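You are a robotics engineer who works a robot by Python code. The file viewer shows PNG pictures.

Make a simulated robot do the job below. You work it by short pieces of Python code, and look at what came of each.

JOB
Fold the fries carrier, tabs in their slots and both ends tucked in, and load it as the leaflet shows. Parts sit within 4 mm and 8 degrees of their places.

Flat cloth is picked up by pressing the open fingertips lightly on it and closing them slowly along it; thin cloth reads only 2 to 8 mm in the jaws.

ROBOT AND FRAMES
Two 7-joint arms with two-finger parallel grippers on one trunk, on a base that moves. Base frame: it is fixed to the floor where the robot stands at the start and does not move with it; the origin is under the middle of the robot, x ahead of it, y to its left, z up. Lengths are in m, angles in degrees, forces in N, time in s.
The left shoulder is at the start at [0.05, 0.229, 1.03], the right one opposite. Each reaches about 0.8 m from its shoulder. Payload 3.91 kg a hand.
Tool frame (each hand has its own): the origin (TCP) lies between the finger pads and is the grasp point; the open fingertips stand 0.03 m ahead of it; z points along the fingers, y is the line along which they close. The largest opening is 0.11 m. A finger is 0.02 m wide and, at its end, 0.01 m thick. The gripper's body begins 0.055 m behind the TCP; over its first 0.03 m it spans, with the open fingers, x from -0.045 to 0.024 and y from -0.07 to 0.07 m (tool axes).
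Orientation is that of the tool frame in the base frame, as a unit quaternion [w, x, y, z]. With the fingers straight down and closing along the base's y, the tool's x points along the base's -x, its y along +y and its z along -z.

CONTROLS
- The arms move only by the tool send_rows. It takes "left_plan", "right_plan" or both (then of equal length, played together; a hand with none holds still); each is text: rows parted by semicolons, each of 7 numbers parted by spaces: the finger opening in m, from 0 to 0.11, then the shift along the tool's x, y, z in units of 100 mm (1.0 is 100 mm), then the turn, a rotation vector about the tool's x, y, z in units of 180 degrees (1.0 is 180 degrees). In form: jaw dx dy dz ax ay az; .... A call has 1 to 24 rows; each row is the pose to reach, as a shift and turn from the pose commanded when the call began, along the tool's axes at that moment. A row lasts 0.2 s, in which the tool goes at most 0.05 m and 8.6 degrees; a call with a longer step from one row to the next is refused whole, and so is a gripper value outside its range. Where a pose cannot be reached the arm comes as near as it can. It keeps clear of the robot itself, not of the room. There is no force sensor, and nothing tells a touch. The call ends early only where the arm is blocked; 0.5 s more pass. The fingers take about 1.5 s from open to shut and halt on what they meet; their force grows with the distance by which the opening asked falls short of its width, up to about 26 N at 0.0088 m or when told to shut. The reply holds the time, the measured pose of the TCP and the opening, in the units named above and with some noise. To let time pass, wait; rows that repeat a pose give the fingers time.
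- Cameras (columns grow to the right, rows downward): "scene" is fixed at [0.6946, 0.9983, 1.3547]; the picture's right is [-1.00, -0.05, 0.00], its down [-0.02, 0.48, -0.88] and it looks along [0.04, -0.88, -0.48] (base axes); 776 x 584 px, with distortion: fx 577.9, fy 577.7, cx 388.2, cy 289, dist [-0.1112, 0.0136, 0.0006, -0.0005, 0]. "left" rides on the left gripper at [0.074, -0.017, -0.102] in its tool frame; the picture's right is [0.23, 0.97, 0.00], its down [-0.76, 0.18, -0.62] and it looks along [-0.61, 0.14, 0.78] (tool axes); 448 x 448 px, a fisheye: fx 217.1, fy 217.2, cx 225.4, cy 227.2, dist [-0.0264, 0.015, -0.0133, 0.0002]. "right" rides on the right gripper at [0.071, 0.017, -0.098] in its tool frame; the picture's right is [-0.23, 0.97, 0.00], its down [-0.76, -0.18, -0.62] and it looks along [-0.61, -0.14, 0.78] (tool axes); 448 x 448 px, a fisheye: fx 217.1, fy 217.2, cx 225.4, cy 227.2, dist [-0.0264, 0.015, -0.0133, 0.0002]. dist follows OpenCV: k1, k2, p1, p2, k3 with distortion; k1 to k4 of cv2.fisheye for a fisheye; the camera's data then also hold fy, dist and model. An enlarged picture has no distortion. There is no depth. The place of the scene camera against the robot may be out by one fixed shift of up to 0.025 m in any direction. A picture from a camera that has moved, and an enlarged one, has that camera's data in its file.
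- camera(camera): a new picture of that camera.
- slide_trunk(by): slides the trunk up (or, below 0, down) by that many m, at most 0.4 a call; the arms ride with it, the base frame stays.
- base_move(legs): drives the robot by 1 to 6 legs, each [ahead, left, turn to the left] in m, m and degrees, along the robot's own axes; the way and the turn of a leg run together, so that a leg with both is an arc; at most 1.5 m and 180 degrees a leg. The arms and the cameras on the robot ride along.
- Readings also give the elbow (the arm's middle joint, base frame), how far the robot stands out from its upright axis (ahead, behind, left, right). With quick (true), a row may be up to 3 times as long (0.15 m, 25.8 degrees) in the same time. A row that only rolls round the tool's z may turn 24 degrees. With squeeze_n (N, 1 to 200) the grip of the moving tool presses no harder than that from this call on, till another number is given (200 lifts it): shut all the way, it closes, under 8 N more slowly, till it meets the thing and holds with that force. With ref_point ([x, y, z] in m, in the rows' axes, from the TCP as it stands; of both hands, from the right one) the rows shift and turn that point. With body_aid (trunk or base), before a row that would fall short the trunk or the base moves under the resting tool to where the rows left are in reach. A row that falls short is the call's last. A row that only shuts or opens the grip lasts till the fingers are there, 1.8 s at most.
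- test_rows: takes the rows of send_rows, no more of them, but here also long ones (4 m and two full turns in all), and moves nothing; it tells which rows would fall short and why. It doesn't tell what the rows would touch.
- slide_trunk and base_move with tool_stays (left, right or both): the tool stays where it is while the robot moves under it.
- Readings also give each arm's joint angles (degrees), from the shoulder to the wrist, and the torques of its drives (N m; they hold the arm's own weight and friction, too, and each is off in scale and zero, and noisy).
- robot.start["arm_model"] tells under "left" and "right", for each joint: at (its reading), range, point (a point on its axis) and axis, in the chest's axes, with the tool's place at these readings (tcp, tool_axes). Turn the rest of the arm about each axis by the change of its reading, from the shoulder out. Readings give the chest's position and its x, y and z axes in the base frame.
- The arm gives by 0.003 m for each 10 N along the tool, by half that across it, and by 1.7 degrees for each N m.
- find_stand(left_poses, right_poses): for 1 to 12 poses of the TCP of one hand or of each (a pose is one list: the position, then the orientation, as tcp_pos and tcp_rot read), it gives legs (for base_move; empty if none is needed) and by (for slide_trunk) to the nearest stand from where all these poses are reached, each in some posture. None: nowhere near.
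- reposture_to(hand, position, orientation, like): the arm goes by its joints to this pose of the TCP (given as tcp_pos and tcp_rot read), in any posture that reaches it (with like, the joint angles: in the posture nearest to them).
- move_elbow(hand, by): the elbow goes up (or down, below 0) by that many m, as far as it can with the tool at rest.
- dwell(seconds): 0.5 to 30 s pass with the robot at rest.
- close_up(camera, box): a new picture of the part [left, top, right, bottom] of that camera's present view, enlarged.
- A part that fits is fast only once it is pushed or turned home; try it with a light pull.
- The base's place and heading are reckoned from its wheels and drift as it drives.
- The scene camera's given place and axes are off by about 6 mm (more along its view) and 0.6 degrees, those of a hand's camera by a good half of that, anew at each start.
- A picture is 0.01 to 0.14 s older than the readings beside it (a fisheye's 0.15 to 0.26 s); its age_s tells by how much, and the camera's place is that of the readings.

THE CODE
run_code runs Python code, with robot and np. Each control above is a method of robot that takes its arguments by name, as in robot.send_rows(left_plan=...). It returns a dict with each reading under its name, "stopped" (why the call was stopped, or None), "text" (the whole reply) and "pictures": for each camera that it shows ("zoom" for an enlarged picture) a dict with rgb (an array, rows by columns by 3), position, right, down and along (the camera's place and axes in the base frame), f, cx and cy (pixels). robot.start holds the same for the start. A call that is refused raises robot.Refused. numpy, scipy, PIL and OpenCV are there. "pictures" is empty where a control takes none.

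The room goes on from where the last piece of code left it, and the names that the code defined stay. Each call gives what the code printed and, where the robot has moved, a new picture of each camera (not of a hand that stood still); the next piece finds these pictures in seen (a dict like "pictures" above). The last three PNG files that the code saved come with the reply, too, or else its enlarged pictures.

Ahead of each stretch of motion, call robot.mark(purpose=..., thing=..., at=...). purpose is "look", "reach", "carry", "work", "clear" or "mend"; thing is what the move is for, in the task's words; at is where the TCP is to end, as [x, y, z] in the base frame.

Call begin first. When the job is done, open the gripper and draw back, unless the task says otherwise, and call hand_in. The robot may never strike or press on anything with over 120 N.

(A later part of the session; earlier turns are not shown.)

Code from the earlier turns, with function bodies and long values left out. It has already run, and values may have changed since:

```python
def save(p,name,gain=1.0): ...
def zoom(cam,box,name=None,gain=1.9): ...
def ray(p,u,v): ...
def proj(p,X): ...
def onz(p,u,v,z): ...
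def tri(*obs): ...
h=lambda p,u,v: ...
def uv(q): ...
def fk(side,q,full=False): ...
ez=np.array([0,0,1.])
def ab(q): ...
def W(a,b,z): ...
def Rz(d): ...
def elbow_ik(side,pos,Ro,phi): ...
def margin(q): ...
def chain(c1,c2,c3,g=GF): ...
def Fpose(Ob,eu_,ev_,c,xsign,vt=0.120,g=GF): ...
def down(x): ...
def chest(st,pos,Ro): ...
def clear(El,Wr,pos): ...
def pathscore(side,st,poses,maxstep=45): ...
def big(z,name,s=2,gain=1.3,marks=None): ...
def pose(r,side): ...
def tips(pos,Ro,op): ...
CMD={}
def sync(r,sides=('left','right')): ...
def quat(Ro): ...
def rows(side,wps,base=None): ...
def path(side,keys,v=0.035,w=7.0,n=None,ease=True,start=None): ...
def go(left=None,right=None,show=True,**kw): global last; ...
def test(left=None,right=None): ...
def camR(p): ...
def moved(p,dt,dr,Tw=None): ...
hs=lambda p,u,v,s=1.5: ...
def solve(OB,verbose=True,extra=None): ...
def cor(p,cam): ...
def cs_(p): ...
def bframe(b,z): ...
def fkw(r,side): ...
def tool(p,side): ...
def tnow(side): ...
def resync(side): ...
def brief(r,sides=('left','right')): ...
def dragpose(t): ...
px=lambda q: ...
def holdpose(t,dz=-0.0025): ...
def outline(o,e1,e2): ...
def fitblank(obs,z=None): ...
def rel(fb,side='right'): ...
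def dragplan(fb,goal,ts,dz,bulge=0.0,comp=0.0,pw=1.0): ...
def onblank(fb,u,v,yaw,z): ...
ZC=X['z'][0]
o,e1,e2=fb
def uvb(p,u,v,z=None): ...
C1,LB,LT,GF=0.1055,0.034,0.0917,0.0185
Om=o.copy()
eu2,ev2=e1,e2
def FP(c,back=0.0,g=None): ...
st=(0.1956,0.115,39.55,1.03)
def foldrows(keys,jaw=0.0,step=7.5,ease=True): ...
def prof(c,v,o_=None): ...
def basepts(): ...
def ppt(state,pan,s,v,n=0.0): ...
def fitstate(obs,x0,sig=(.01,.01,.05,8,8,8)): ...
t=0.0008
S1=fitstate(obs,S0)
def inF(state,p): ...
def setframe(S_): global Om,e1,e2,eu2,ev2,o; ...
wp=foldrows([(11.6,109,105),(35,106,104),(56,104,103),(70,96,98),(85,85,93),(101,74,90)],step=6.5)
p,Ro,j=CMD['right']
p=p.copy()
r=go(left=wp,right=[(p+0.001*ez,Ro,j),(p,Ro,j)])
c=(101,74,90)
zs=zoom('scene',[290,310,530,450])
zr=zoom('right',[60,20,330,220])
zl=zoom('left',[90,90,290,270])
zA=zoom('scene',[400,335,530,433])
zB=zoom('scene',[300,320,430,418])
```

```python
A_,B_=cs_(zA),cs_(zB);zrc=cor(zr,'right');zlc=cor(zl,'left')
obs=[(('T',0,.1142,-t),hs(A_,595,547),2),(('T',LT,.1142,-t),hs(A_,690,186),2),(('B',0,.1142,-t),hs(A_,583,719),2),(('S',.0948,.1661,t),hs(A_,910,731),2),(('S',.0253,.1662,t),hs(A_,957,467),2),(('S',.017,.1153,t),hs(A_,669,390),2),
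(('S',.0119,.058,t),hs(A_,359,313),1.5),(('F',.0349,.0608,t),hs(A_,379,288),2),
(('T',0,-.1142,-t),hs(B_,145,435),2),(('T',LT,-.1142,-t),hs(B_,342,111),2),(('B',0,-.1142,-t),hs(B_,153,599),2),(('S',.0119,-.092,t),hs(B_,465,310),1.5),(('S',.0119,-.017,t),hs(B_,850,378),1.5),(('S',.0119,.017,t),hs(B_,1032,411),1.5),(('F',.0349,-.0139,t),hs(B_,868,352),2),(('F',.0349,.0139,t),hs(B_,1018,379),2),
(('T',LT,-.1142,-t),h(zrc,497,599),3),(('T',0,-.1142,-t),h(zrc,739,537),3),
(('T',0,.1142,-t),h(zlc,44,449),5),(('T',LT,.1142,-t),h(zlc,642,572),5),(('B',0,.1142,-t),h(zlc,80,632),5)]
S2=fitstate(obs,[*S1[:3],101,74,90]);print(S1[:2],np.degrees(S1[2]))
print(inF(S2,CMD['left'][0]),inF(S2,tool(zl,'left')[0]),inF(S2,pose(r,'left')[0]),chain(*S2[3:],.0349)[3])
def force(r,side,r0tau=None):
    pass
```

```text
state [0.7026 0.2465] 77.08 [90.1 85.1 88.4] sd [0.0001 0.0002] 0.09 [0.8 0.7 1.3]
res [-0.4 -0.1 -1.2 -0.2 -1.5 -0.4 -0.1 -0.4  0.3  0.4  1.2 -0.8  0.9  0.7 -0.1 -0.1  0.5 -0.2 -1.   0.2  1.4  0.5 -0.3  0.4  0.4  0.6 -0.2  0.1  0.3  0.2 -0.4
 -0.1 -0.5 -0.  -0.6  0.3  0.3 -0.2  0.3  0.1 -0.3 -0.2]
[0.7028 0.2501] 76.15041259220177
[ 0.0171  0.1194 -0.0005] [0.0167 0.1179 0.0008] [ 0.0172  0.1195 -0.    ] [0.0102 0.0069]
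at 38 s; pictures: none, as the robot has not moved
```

```python
setframe(S2);GF=0.017;VT=0.119
def relmove(c_from,c_to,base=None,dz=0.0,du=0.0):
    p,Ro,j=base or CMD['left'];pa,Ra=FP(c_from);pb,Rb=FP(c_to);return (p+pb-pa+dz*ez+du*eu2,Rb@Ra.T@Ro,j)
cf=(90.1,85.1,89.3)
robot.mark(purpose='work',thing='tabs into their slots',at=FP((90,90,90))[0].round(3).tolist())
wp=path('left',[relmove(cf,(89.0,89.0,91.5))],n=3)
r=go(left=wp)
zB=zoom('scene',[335,330,465,428]);big(zB,'a.png',1.5,2.6)
zl=zoom('left',[90,90,290,270]);big(zl,'c.png',2,1.8)
```

```text
t 39.3 stopped None
left pos [0.591  0.2865 0.8197] err mm [ 1.9  0.1 -0.8] (read [-0.2  0.2 -0.3] ) rot err [0.26 0.02 0.56] open 0.0014 
   q [73.2, 18.1, -115.0, 110.6, -44.6, -51.6, -63.2] tau [15.44, -2.93, 8.33, 3.18, -0.99, 0.12, -0.25]
at 39 s; pictures: scene, left, a.png, c.png
```

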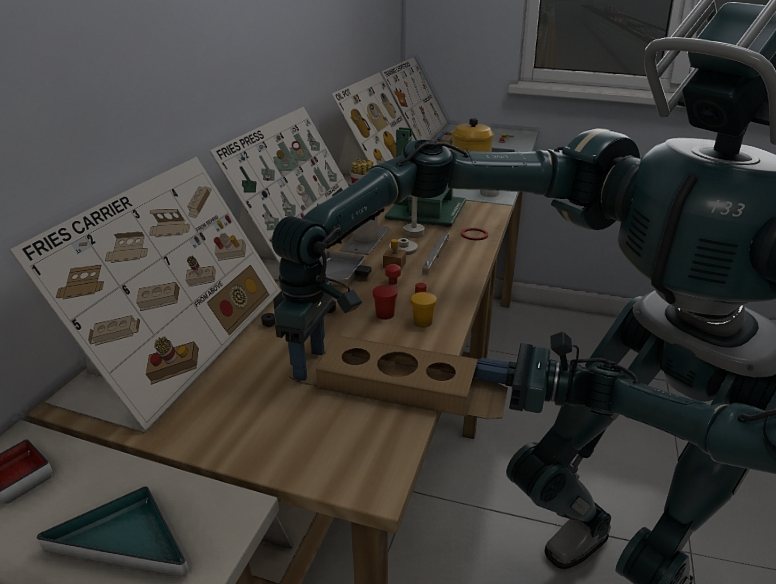

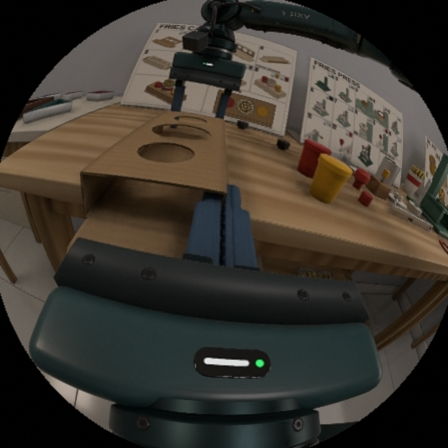

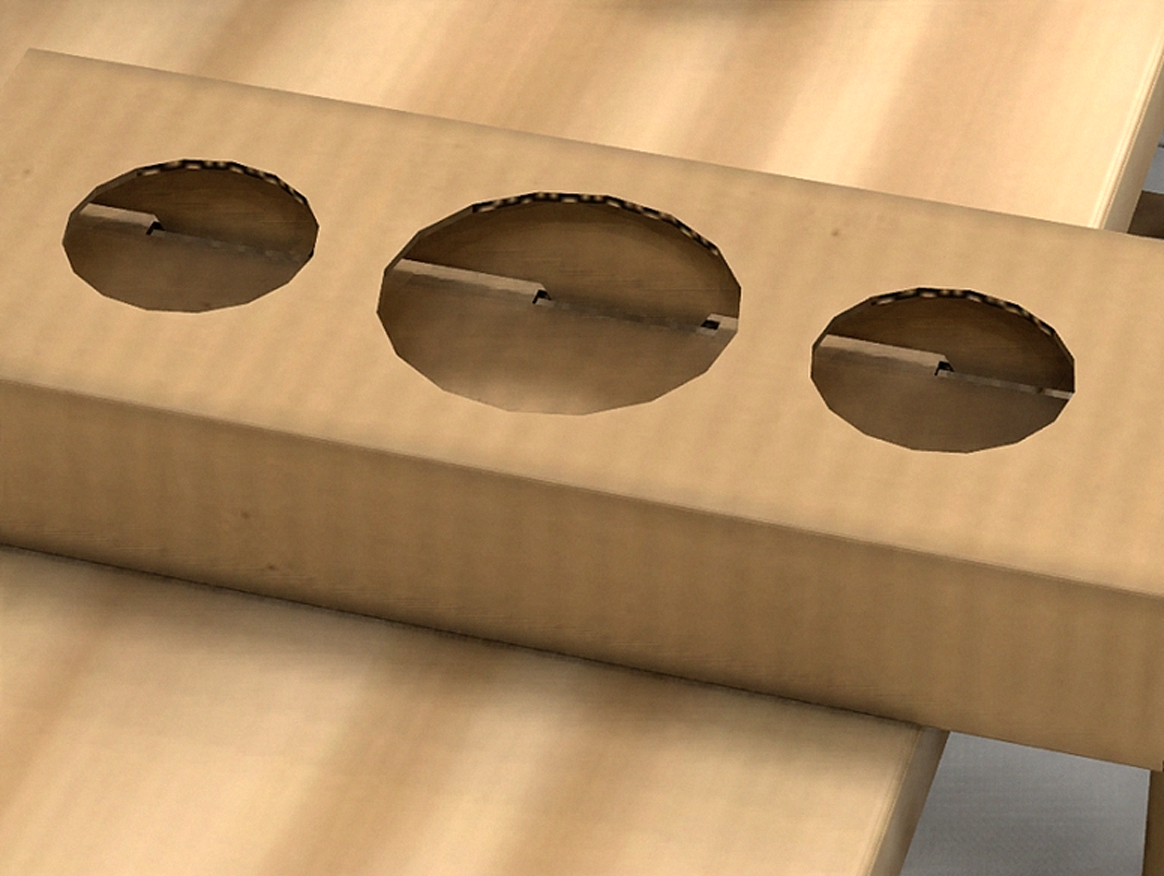

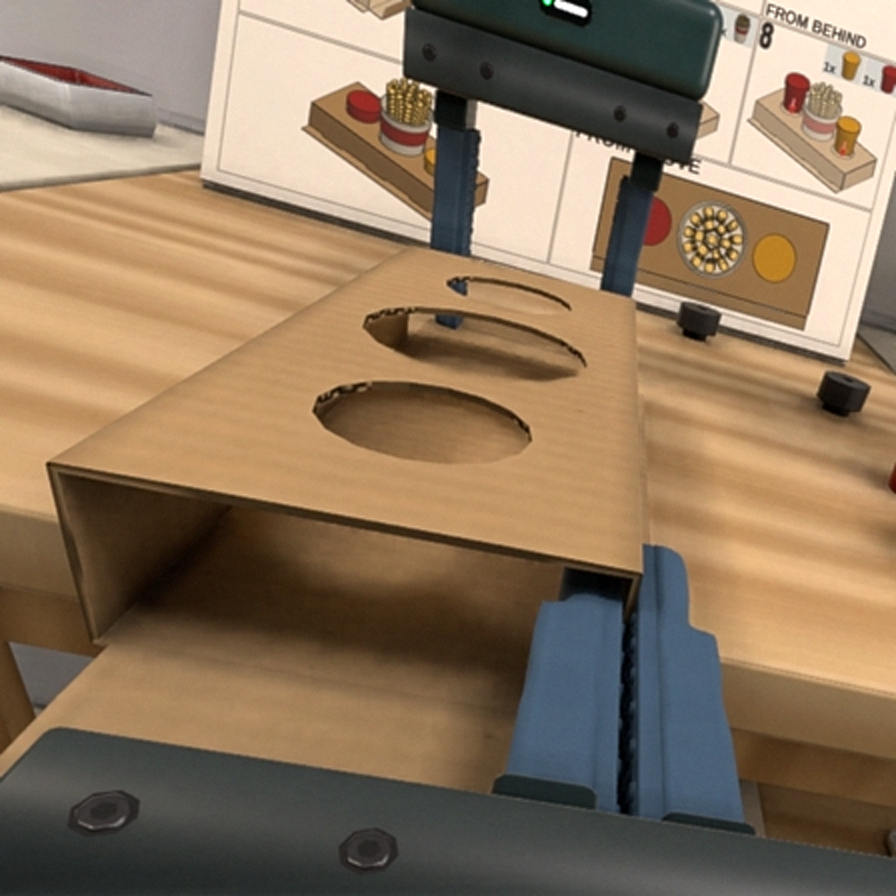

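```python
B_=cs_(zB);zlc=cor(zl,'left');zA=zoom('scene',[400,335,530,433]);A_=cs_(zA);big(zA,'a.png',1.5,2.6)
zr=zoom('right',[60,20,330,220]);zrc=cor(zr,'right');big(zr,'b.png',2,1.6)
zz=zoom('scene',[380,350,416,377]);big(zz,'c.png',1.5,4.5)
```

```text
at 39 s; pictures: a.png, b.png, c.png
```

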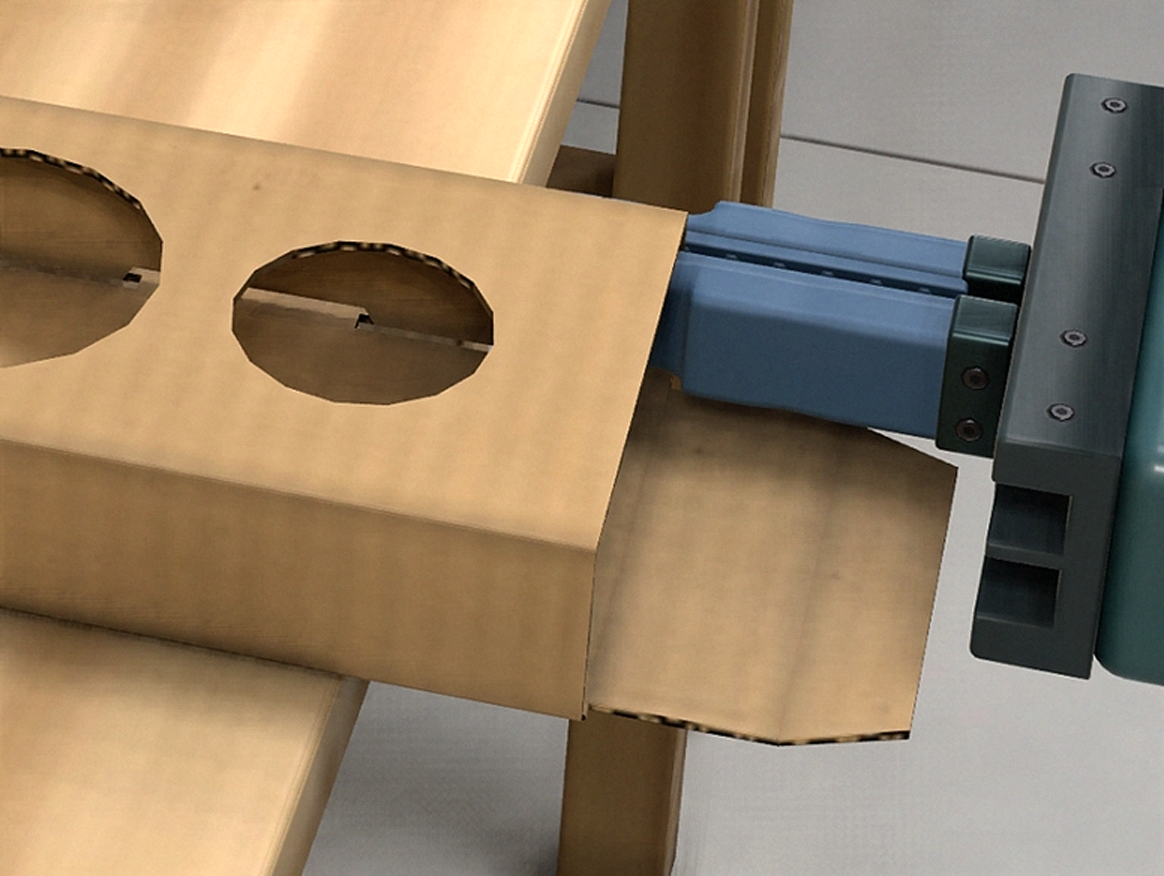

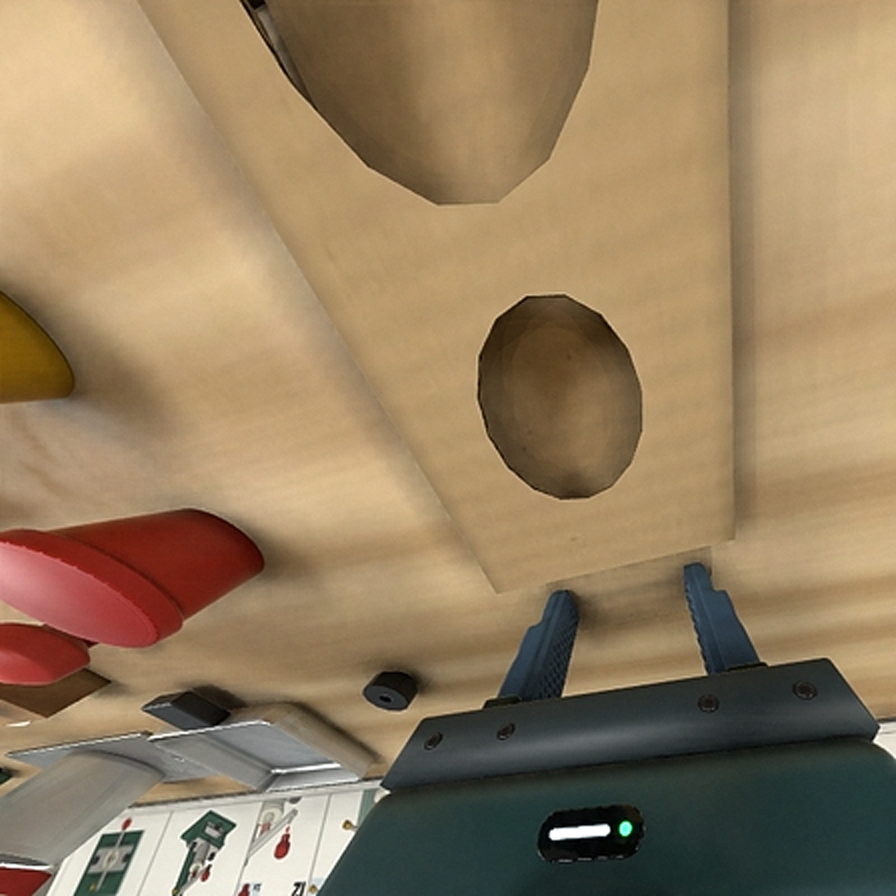

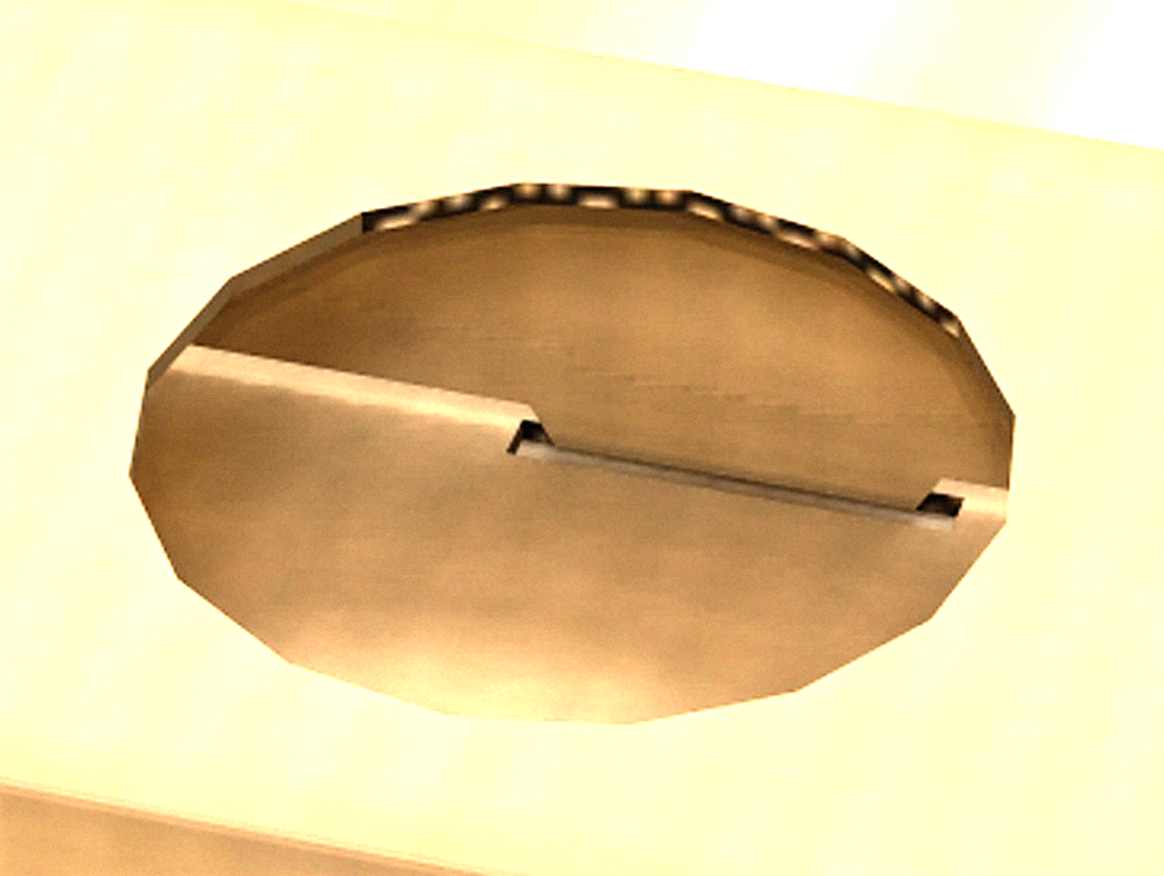

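```python
p,Ro,j=CMD['left']
wp=[(p-0.0012*ez-0.0004*eu2,Ro,j),(p-0.0028*ez-0.0004*eu2,Ro,j),(p-0.004*ez-0.0004*eu2,Ro,j)]
r=go(left=wp)
zz=zoom('scene',[380,350,416,377]);big(zz,'c.png',1.5,4.5)
zB=zoom('scene',[335,330,465,428]);big(zB,'a.png',1.5,2.6)
zl=zoom('left',[90,90,290,270]);big(zl,'b.png',2,1.8)
```

```text
t 40.2 stopped None
left pos [0.5891 0.2856 0.8176] err mm [ 0.  -0.4  1. ] (read [-0.8  1.1  2.1] ) rot err [ 0.24 -0.    0.46] open 0.0014 
   q [72.9, 17.9, -115.1, 110.4, -45.0, -51.7, -63.1] tau [11.56, -3.08, 6.15, 2.99, -0.63, 0.41, -0.14]
at 40 s; pictures: scene, left, c.png, a.png, b.png
```

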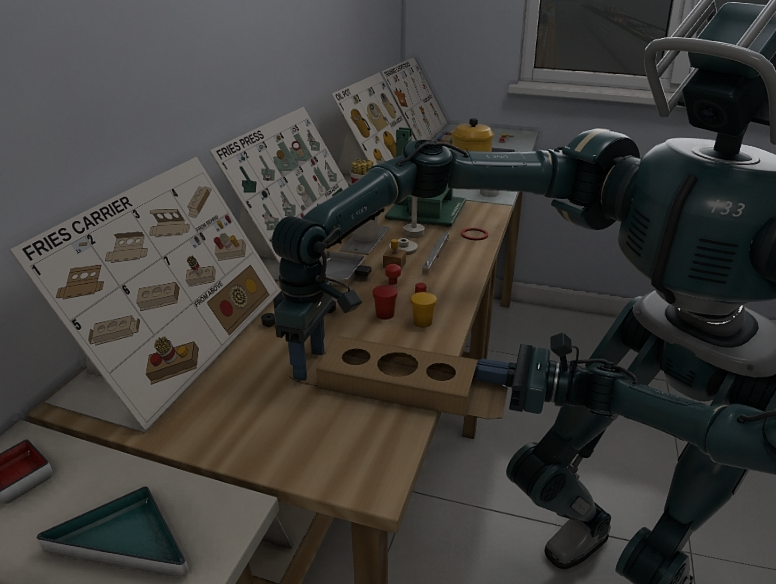

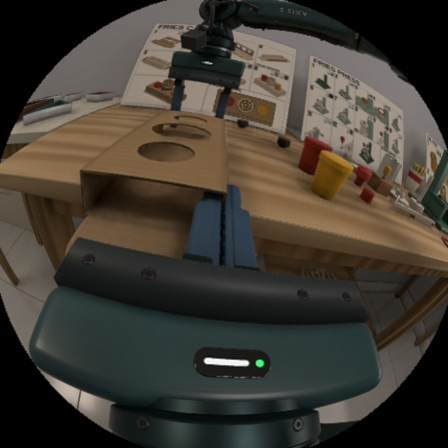

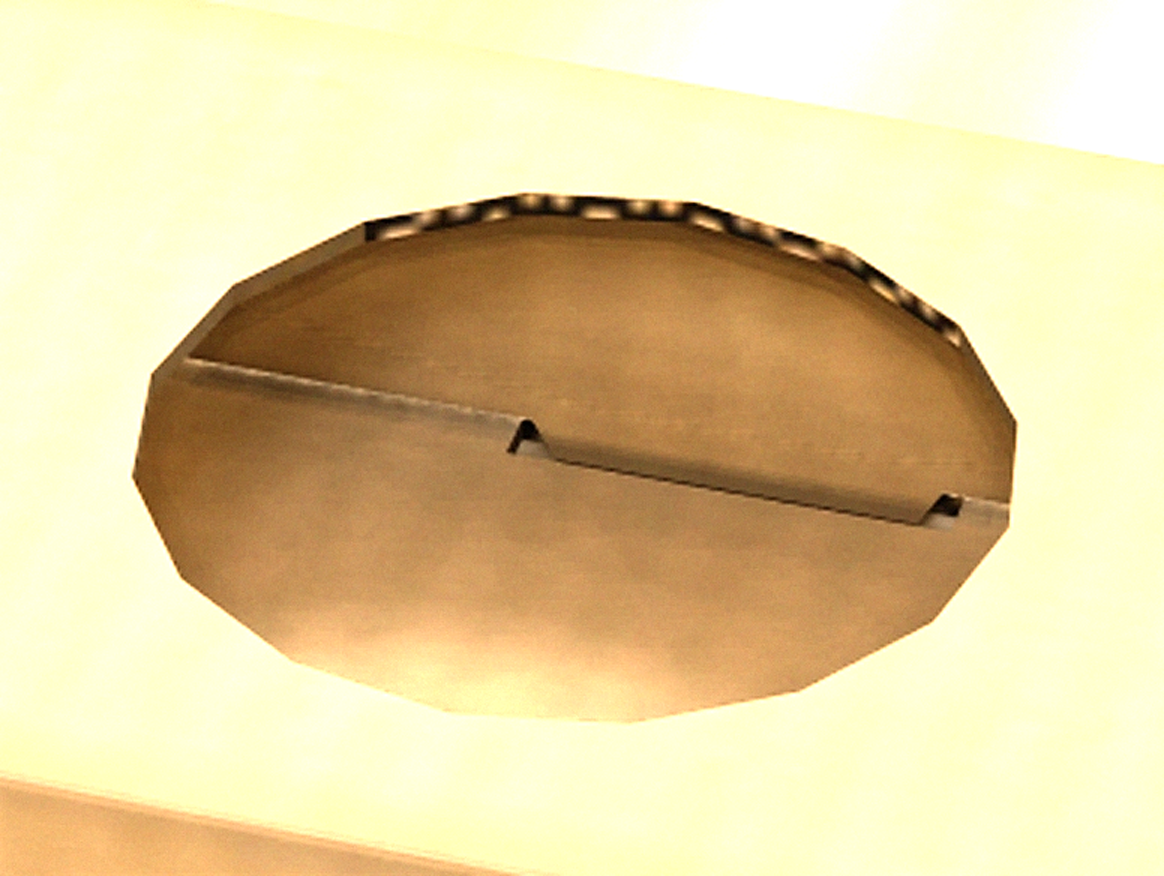

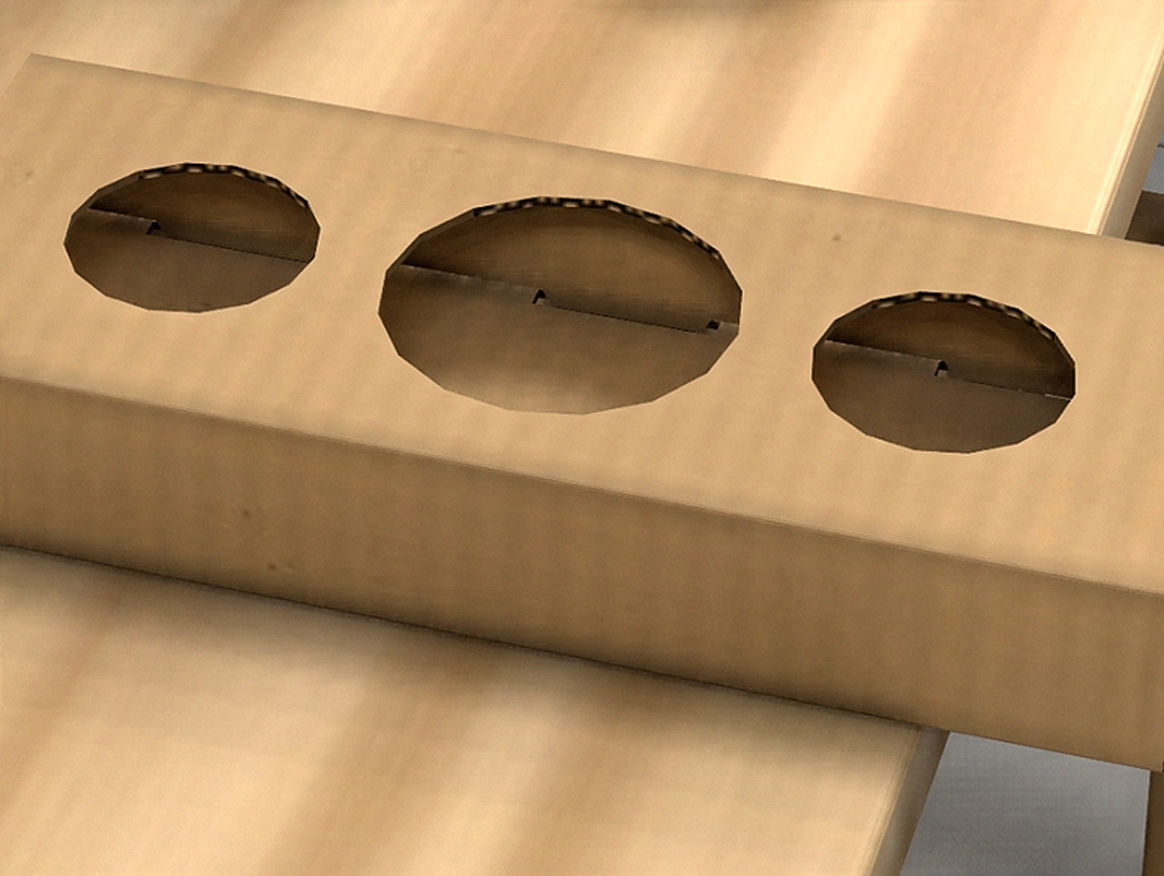

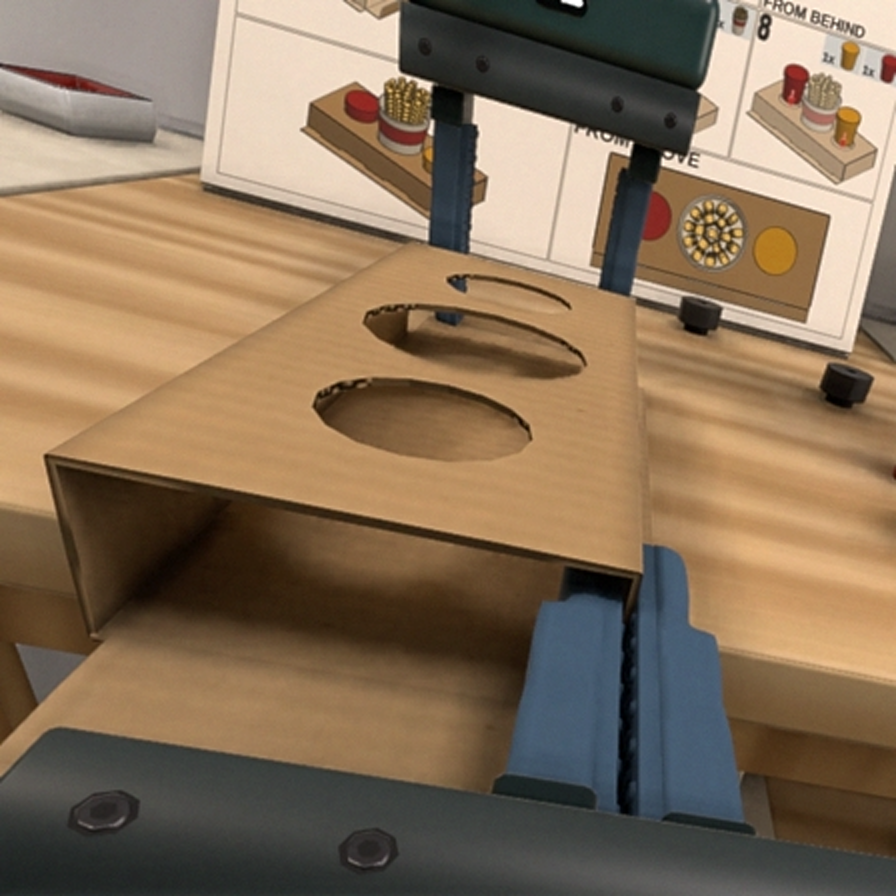

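```python
base_seat=list(CMD['left'])
cseat=(90.3,89.7,90.0)
def shear(x):
    c1=90.3+x;c3=90+x*1.14
    from scipy.optimize import brentq
    c2=brentq(lambda c2:chain(c1,c2,c3,.0349)[3][1]+0.0009,50,120);return (c1,c2,c3)
print(shear(18),chain(*shear(18),.0349)[3])
robot.mark(purpose='work',thing='set the creases of the fries carrier square',at=relmove(cseat,shear(18),base_seat)[0].round(3).tolist())
wp=[relmove(cseat,shear(x),base_seat) for x in (1.5,5,9,13,16.5,18)]
r=go(left=wp)
zA=zoom('scene',[400,335,530,433]);big(zA,'a.png',1.5,2.6)
zB=zoom('scene',[300,320,430,418]);big(zB,'b.png',1.5,2.6)
zl=zoom('left',[70,90,290,290]);big(zl,'c.png',2,1.8)
```

```text
(108.3, 72.05726884065513, 110.52) [ 0.0156 -0.0009]
t 41.7 stopped None
left pos [0.5903 0.2821 0.8163] err mm [2.2 0.5 0.9] (read [0.2 1.2 1.4] ) rot err [-1.38  0.03  0.91] open 0.0072 
   q [77.6, 14.9, -120.3, 110.5, -43.4, -56.5, -78.4] tau [12.12, -4.83, 4.56, 4.12, -1.25, 1.05, -1.16]
at 42 s; pictures: scene, left, a.png, b.png, c.png
```

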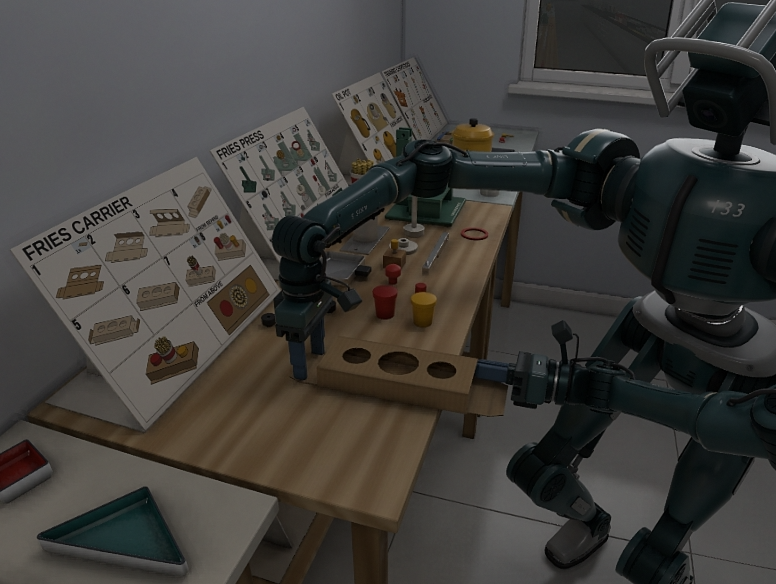

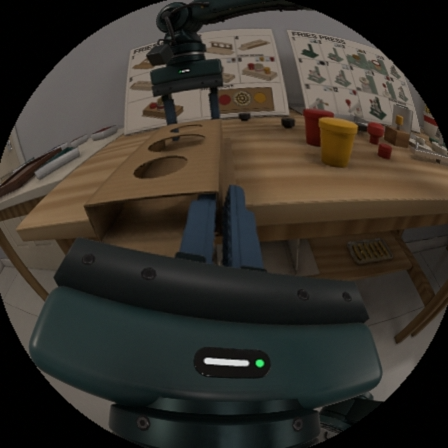

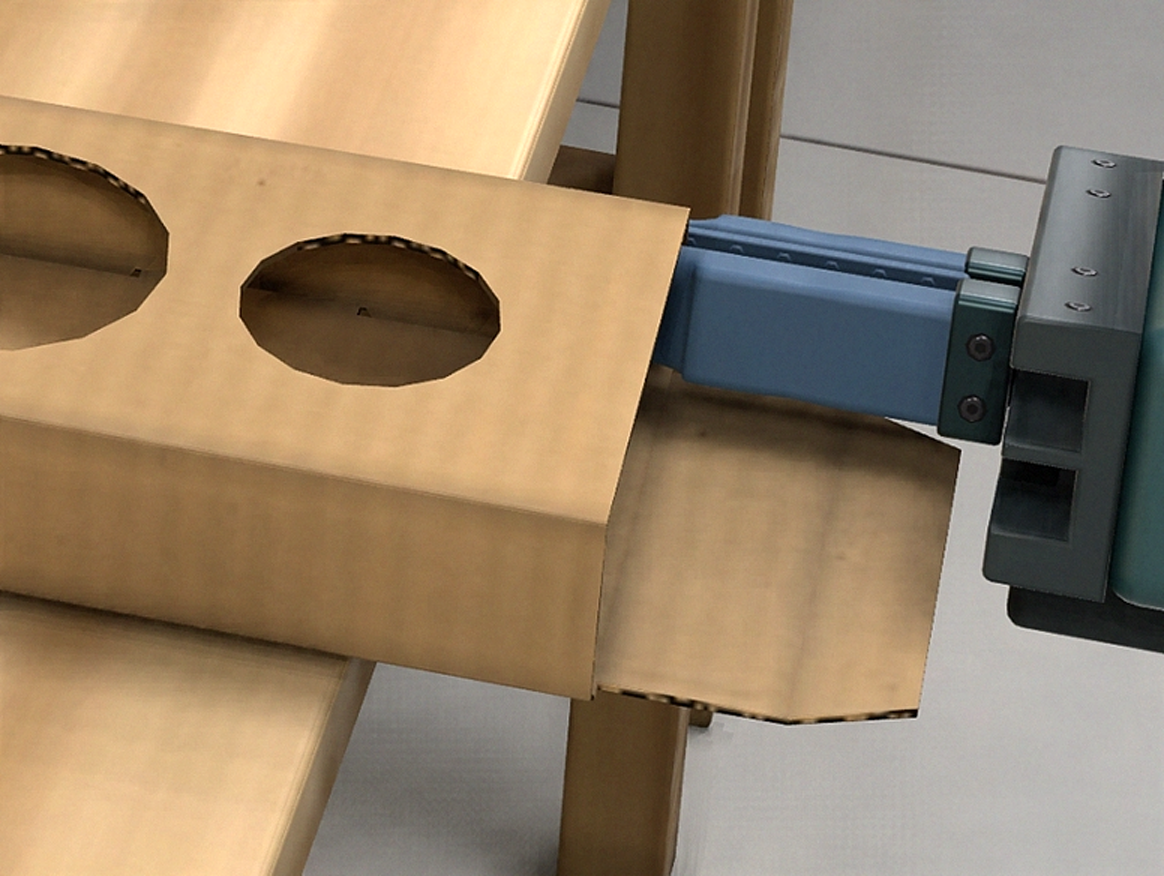

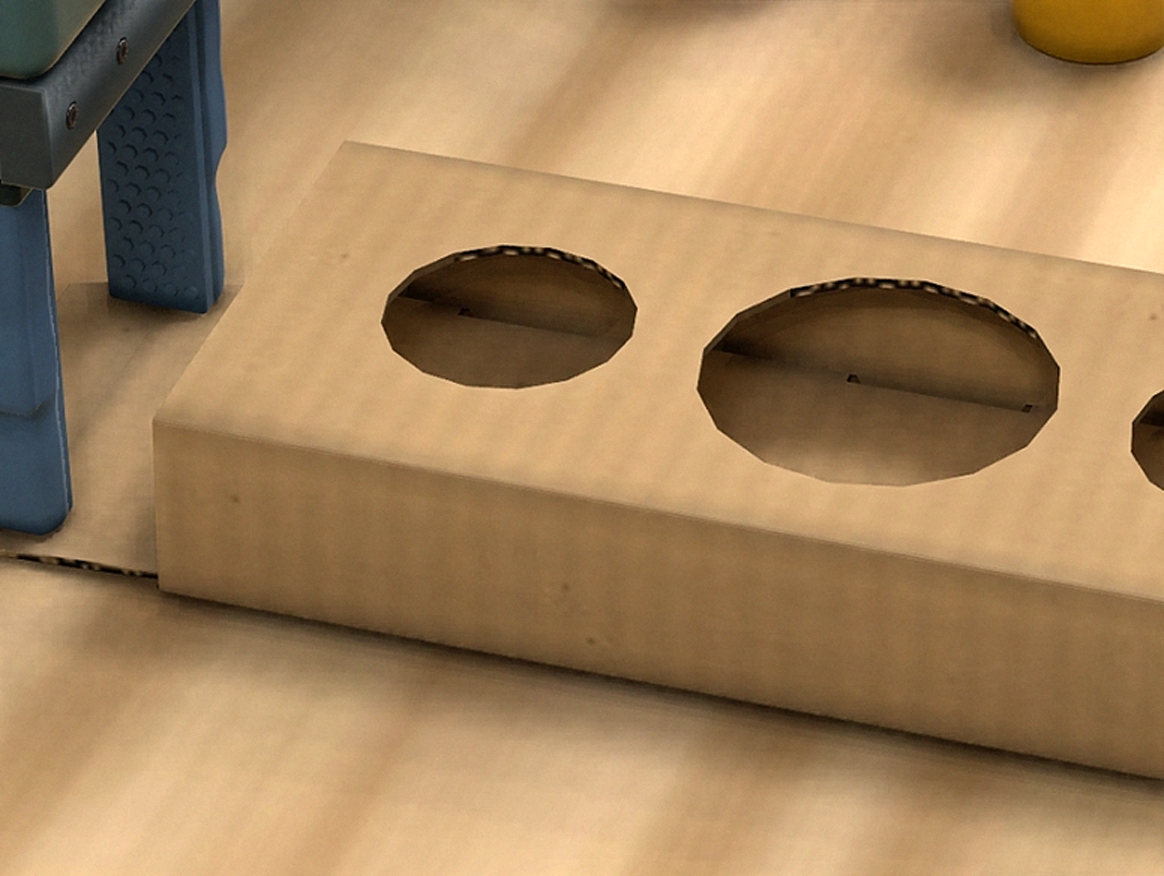

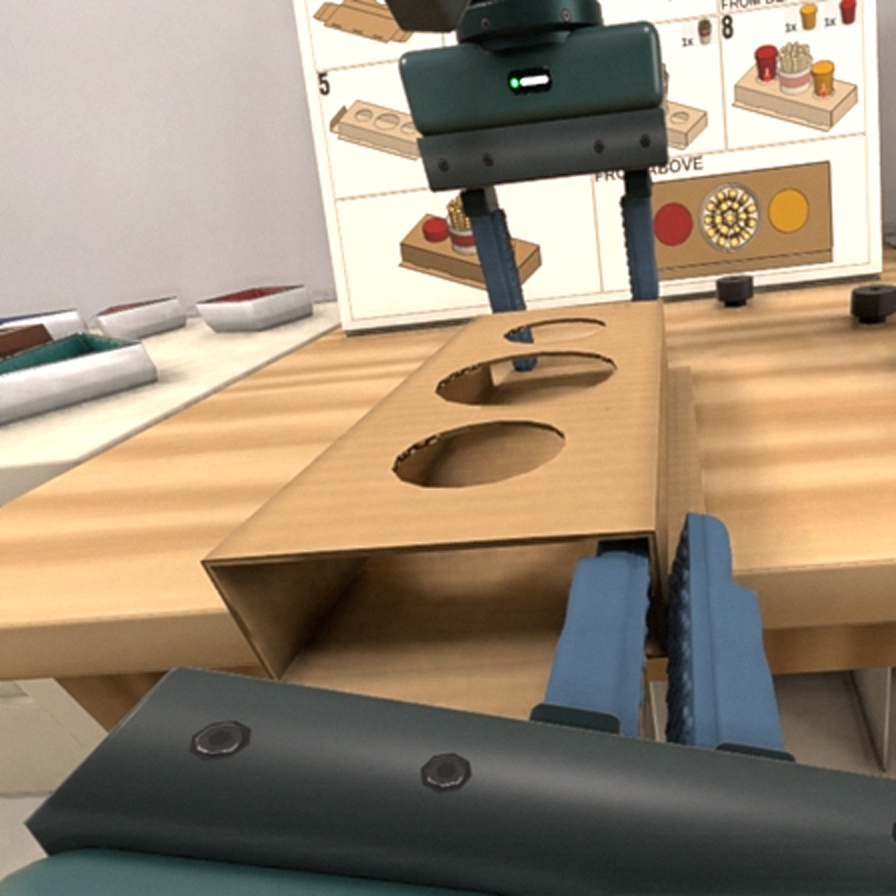

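```python
robot.mark(purpose='clear',thing='tab wall of the fries carrier',at=(base_seat[0]+0.0012*ez).round(3).tolist())
wp=[relmove(cseat,shear(x),base_seat) for x in (15,10,5)]+[relmove(cseat,shear(1),base_seat,dz=0.001,du=-0.001)]
wp=[(p,Ro,j) for (p,Ro,_),j in zip(wp,(0.004,0.008,0.011,0.012))]
wp.append((base_seat[0]+0.0015*ez-0.001*eu2,base_seat[1],0.012))
r=go(left=wp)
zA=zoom('scene',[400,335,530,433]);big(zA,'a.png',1.5,2.6)
zB=zoom('scene',[300,320,430,418]);big(zB,'b.png',1.5,2.6)
zl=zoom('left',[70,90,290,290]);big(zl,'c.png',2,1.8)
```

```text
t 43.0 stopped None
left pos [0.5886 0.2834 0.8172] err mm [-0.3 -1.6 -0.8] (read [-0.8 -1.3 -0.3] ) rot err [ 0.04 -0.04 -0.07] open 0.0119 
   q [72.5, 18.2, -114.7, 110.5, -45.6, -51.1, -63.0] tau [14.35, -0.51, 9.28, 2.49, -0.9, -0.25, -0.14]
at 43 s; pictures: scene, left, a.png, b.png, c.png
```

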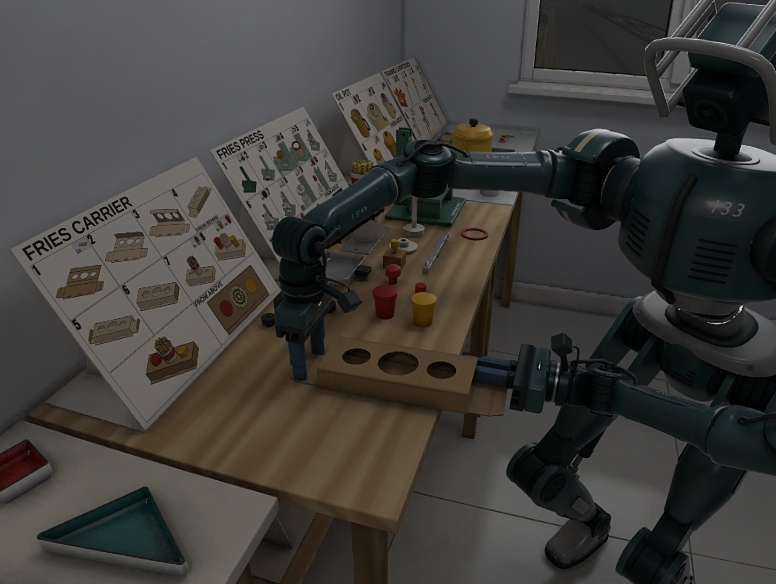

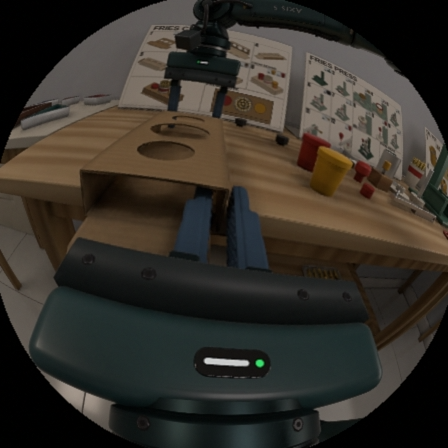

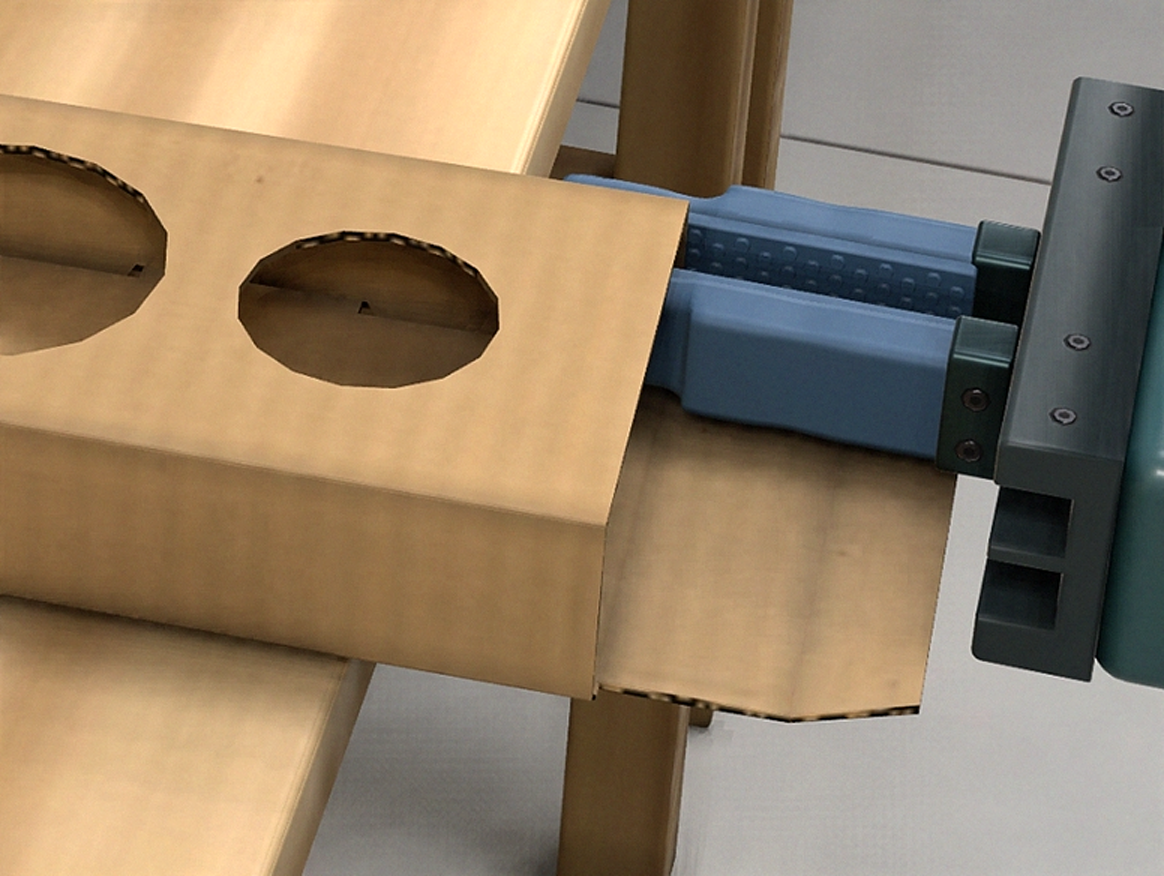

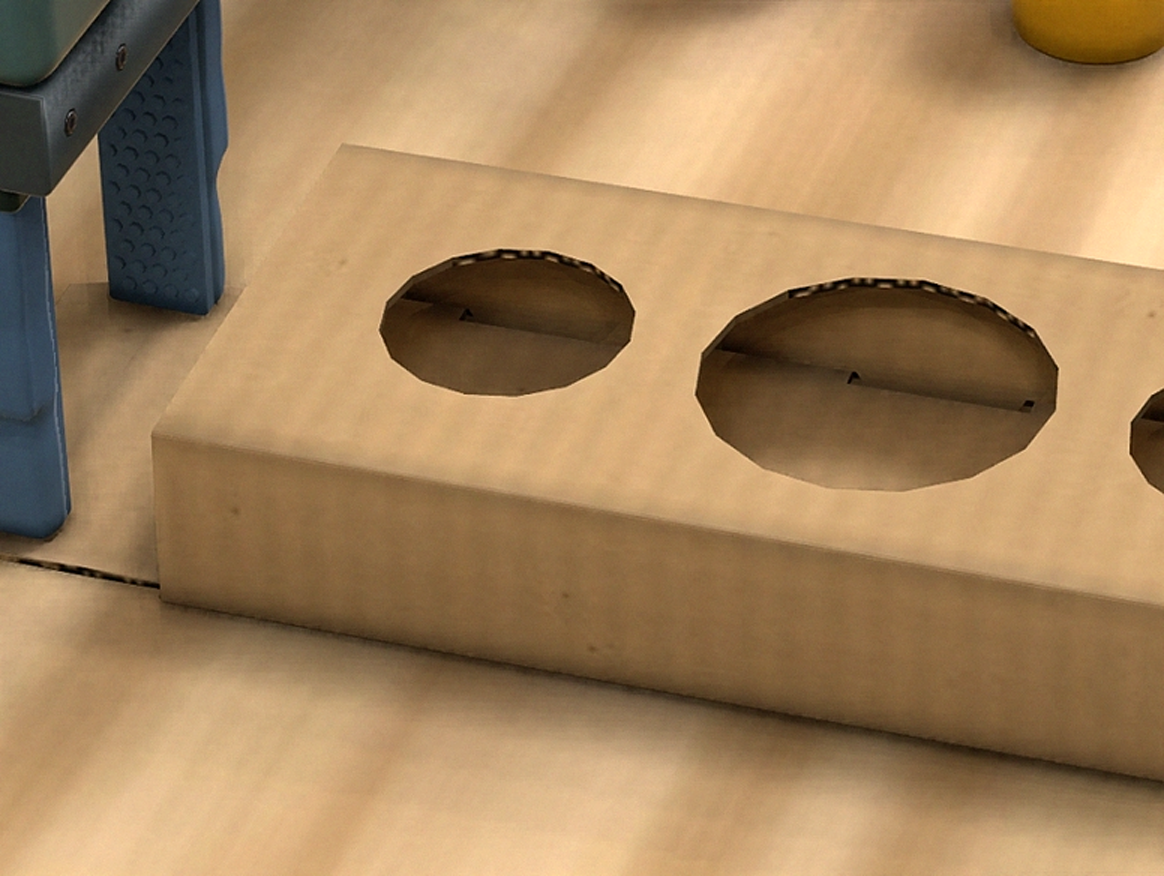

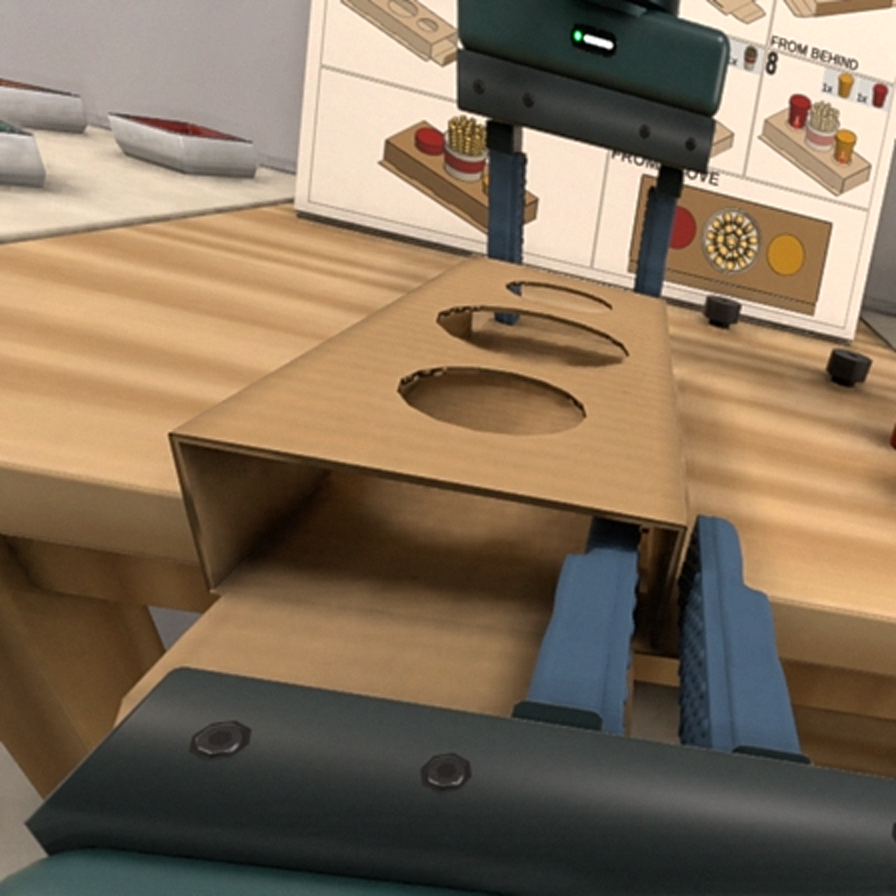

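```python
A_,B_=cs_(zA),cs_(zB);zlc=cor(zl,'left')
obs=[(('T',0,.1142,-t),hs(A_,606,522),2),(('T',LT,.1142,-t),hs(A_,689,201),2),(('B',0,.1142,-t),hs(A_,592,699),2),(('S',.0948,.1661,t),hs(A_,918,706),3),(('S',.0119,.058,t),hs(A_,364,301),2),
(('T',0,-.1142,-t),hs(B_,151,432),2),(('T',LT,-.1142,-t),hs(B_,343,144),2),(('B',0,-.1142,-t),hs(B_,160,599),2),(('S',.0119,-.092,t),hs(B_,467,309),2),(('S',.0119,-.017,t),hs(B_,853,372),2),(('S',.0119,.017,t),hs(B_,1035,401),2),
(('T',0,.1142,-t),h(zlc,169,433),5),(('T',LT,.1142,-t),h(zlc,686,525),5),(('B',0,.1142,-t),h(zlc,211,594),5)]
S3=fitstate(obs,[*S2[:3],90,90,90]);setframe(S3)
print('overhang',ab(Om+0.06*eu2+0.1153*ev2))
LE,LK,VH,UC=0.0311,0.0197,0.1153,0.0597
class End:
    def __init__(s,O_,eu_,out): s.O=O_+UC*eu_+VH*out;s.out=out;s.eu=eu_
    def P(s,w,z,u=0): return s.O+w*s.out+z*ez+u*s.eu
    def d(s,a): a=np.radians(a);return np.cos(a)*s.out+np.sin(a)*ez
    def tuck(s,phi,psi,sl,n=0.0,u=0): return s.O+LE*s.d(phi)+sl*s.d(phi+psi)+n*s.d(phi+psi-90)+u*s.eu  # n outward
    def Rt(s,beta,xs):
        z=-s.d(beta);x=xs*np.cross(s.out,ez);return np.stack([x,np.cross(z,x),z],1)   # xs=+1: x to the left when out faces the robot
    def pinch(s,phi,psi,xs,s0=0.006,back=0): return s.tuck(phi,psi,s0+0.03+back),s.Rt(phi+psi,xs)
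E=End(Om,eu2,ev2);print(E.Rt(0,1)[:,0],eu2)
np.set_printoptions(precision=1)
for xs in (1,-1):
    ml,Q=pathscore('left',st,[E.pinch(0,p_,xs) for p_ in (0,25,50,75,90,106)]);print(xs,ml);print(Q)
    p,Ro,j=CMD['left']
    wp=[(p+0.04*ev2,Ro,.012),(p+0.085*ev2,Ro,.012)]+[(*E.pinch(0,0,xs,back=.025),.02)]+[(*E.pinch(0,p_,xs),0) for p_ in (0,25,50,75,90,106)]+[(E.P(-.01,.07),E.Rt(90,xs),.06),(E.P(0,.04),E.Rt(90,xs),.06),(E.P(-.022,.06),E.Rt(90,xs),.06)]
    print(test(left=wp))
np.set_printoptions(precision=4)
```

```text
state [0.7026 0.2437] 78.13 [91.  89.1 90. ] sd [0.0002 0.0003] 0.12 [0.9 0.8 8. ]
res [ 0.3  1.7 -1.2  0.5 -0.3  0.3  0.5  0.4 -0.4  0.3  1.7 -0.2 -0.5 -0.7  1.8  0.1 -1.  -0.6 -0.3 -0.2 -0.7  0.   1.1 -0.2  0.4  0.6  0.6 -0.4]
overhang [-0.0402 -0.2544]
[ 0.2057  0.9786 -0.    ] [0.2057 0.9786 0.    ]
1 12.890442654188263
[[ 24.8  32.8 -66.3 117.  -37.7 -18.8 -17.4]
 [ 65.4  34.4 -93.7 125.    7.1 -45.  -23.6]
 [ 84.5  24.8 -95.6 118.1  51.  -57.7 -37.2]
 [ 96.6  11.1 -99.1  99.   86.  -69.3 -52. ]
 [ 96.2   1.7 -98.1  83.   97.2 -83.  -61. ]
 [ 94.  -10.1 -98.6  61.6 103.3 -98.8 -70.3]]
every row is in reach
-1 12.890442654188263
[[ 16.2  28.8 -56.4 117.  -17.  -14.7 135.7]
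 [ 54.8  34.2 -82.8 125.   11.4 -46.4 144. ]
 [ 84.5  24.8 -95.6 118.1  51.  -57.7 142.8]
 [ 96.6  11.1 -99.1  99.   86.  -69.3 128. ]
 [ 96.2   1.7 -98.1  83.   97.2 -83.  119. ]
 [ 94.  -10.1 -98.6  61.6 103.3 -98.8 109.7]]
left hand would fall short: row 7, 8, 9, 10, 11, 12 (row 7: joint 3, 7 at its end (1 is at the shoulder); short by 0.01 m and 16.0 degrees; another posture of the arm reaches the last pose; with body_aid the robot looks for a place from which the rows are in reach)
at 43 s; pictures: scene
```

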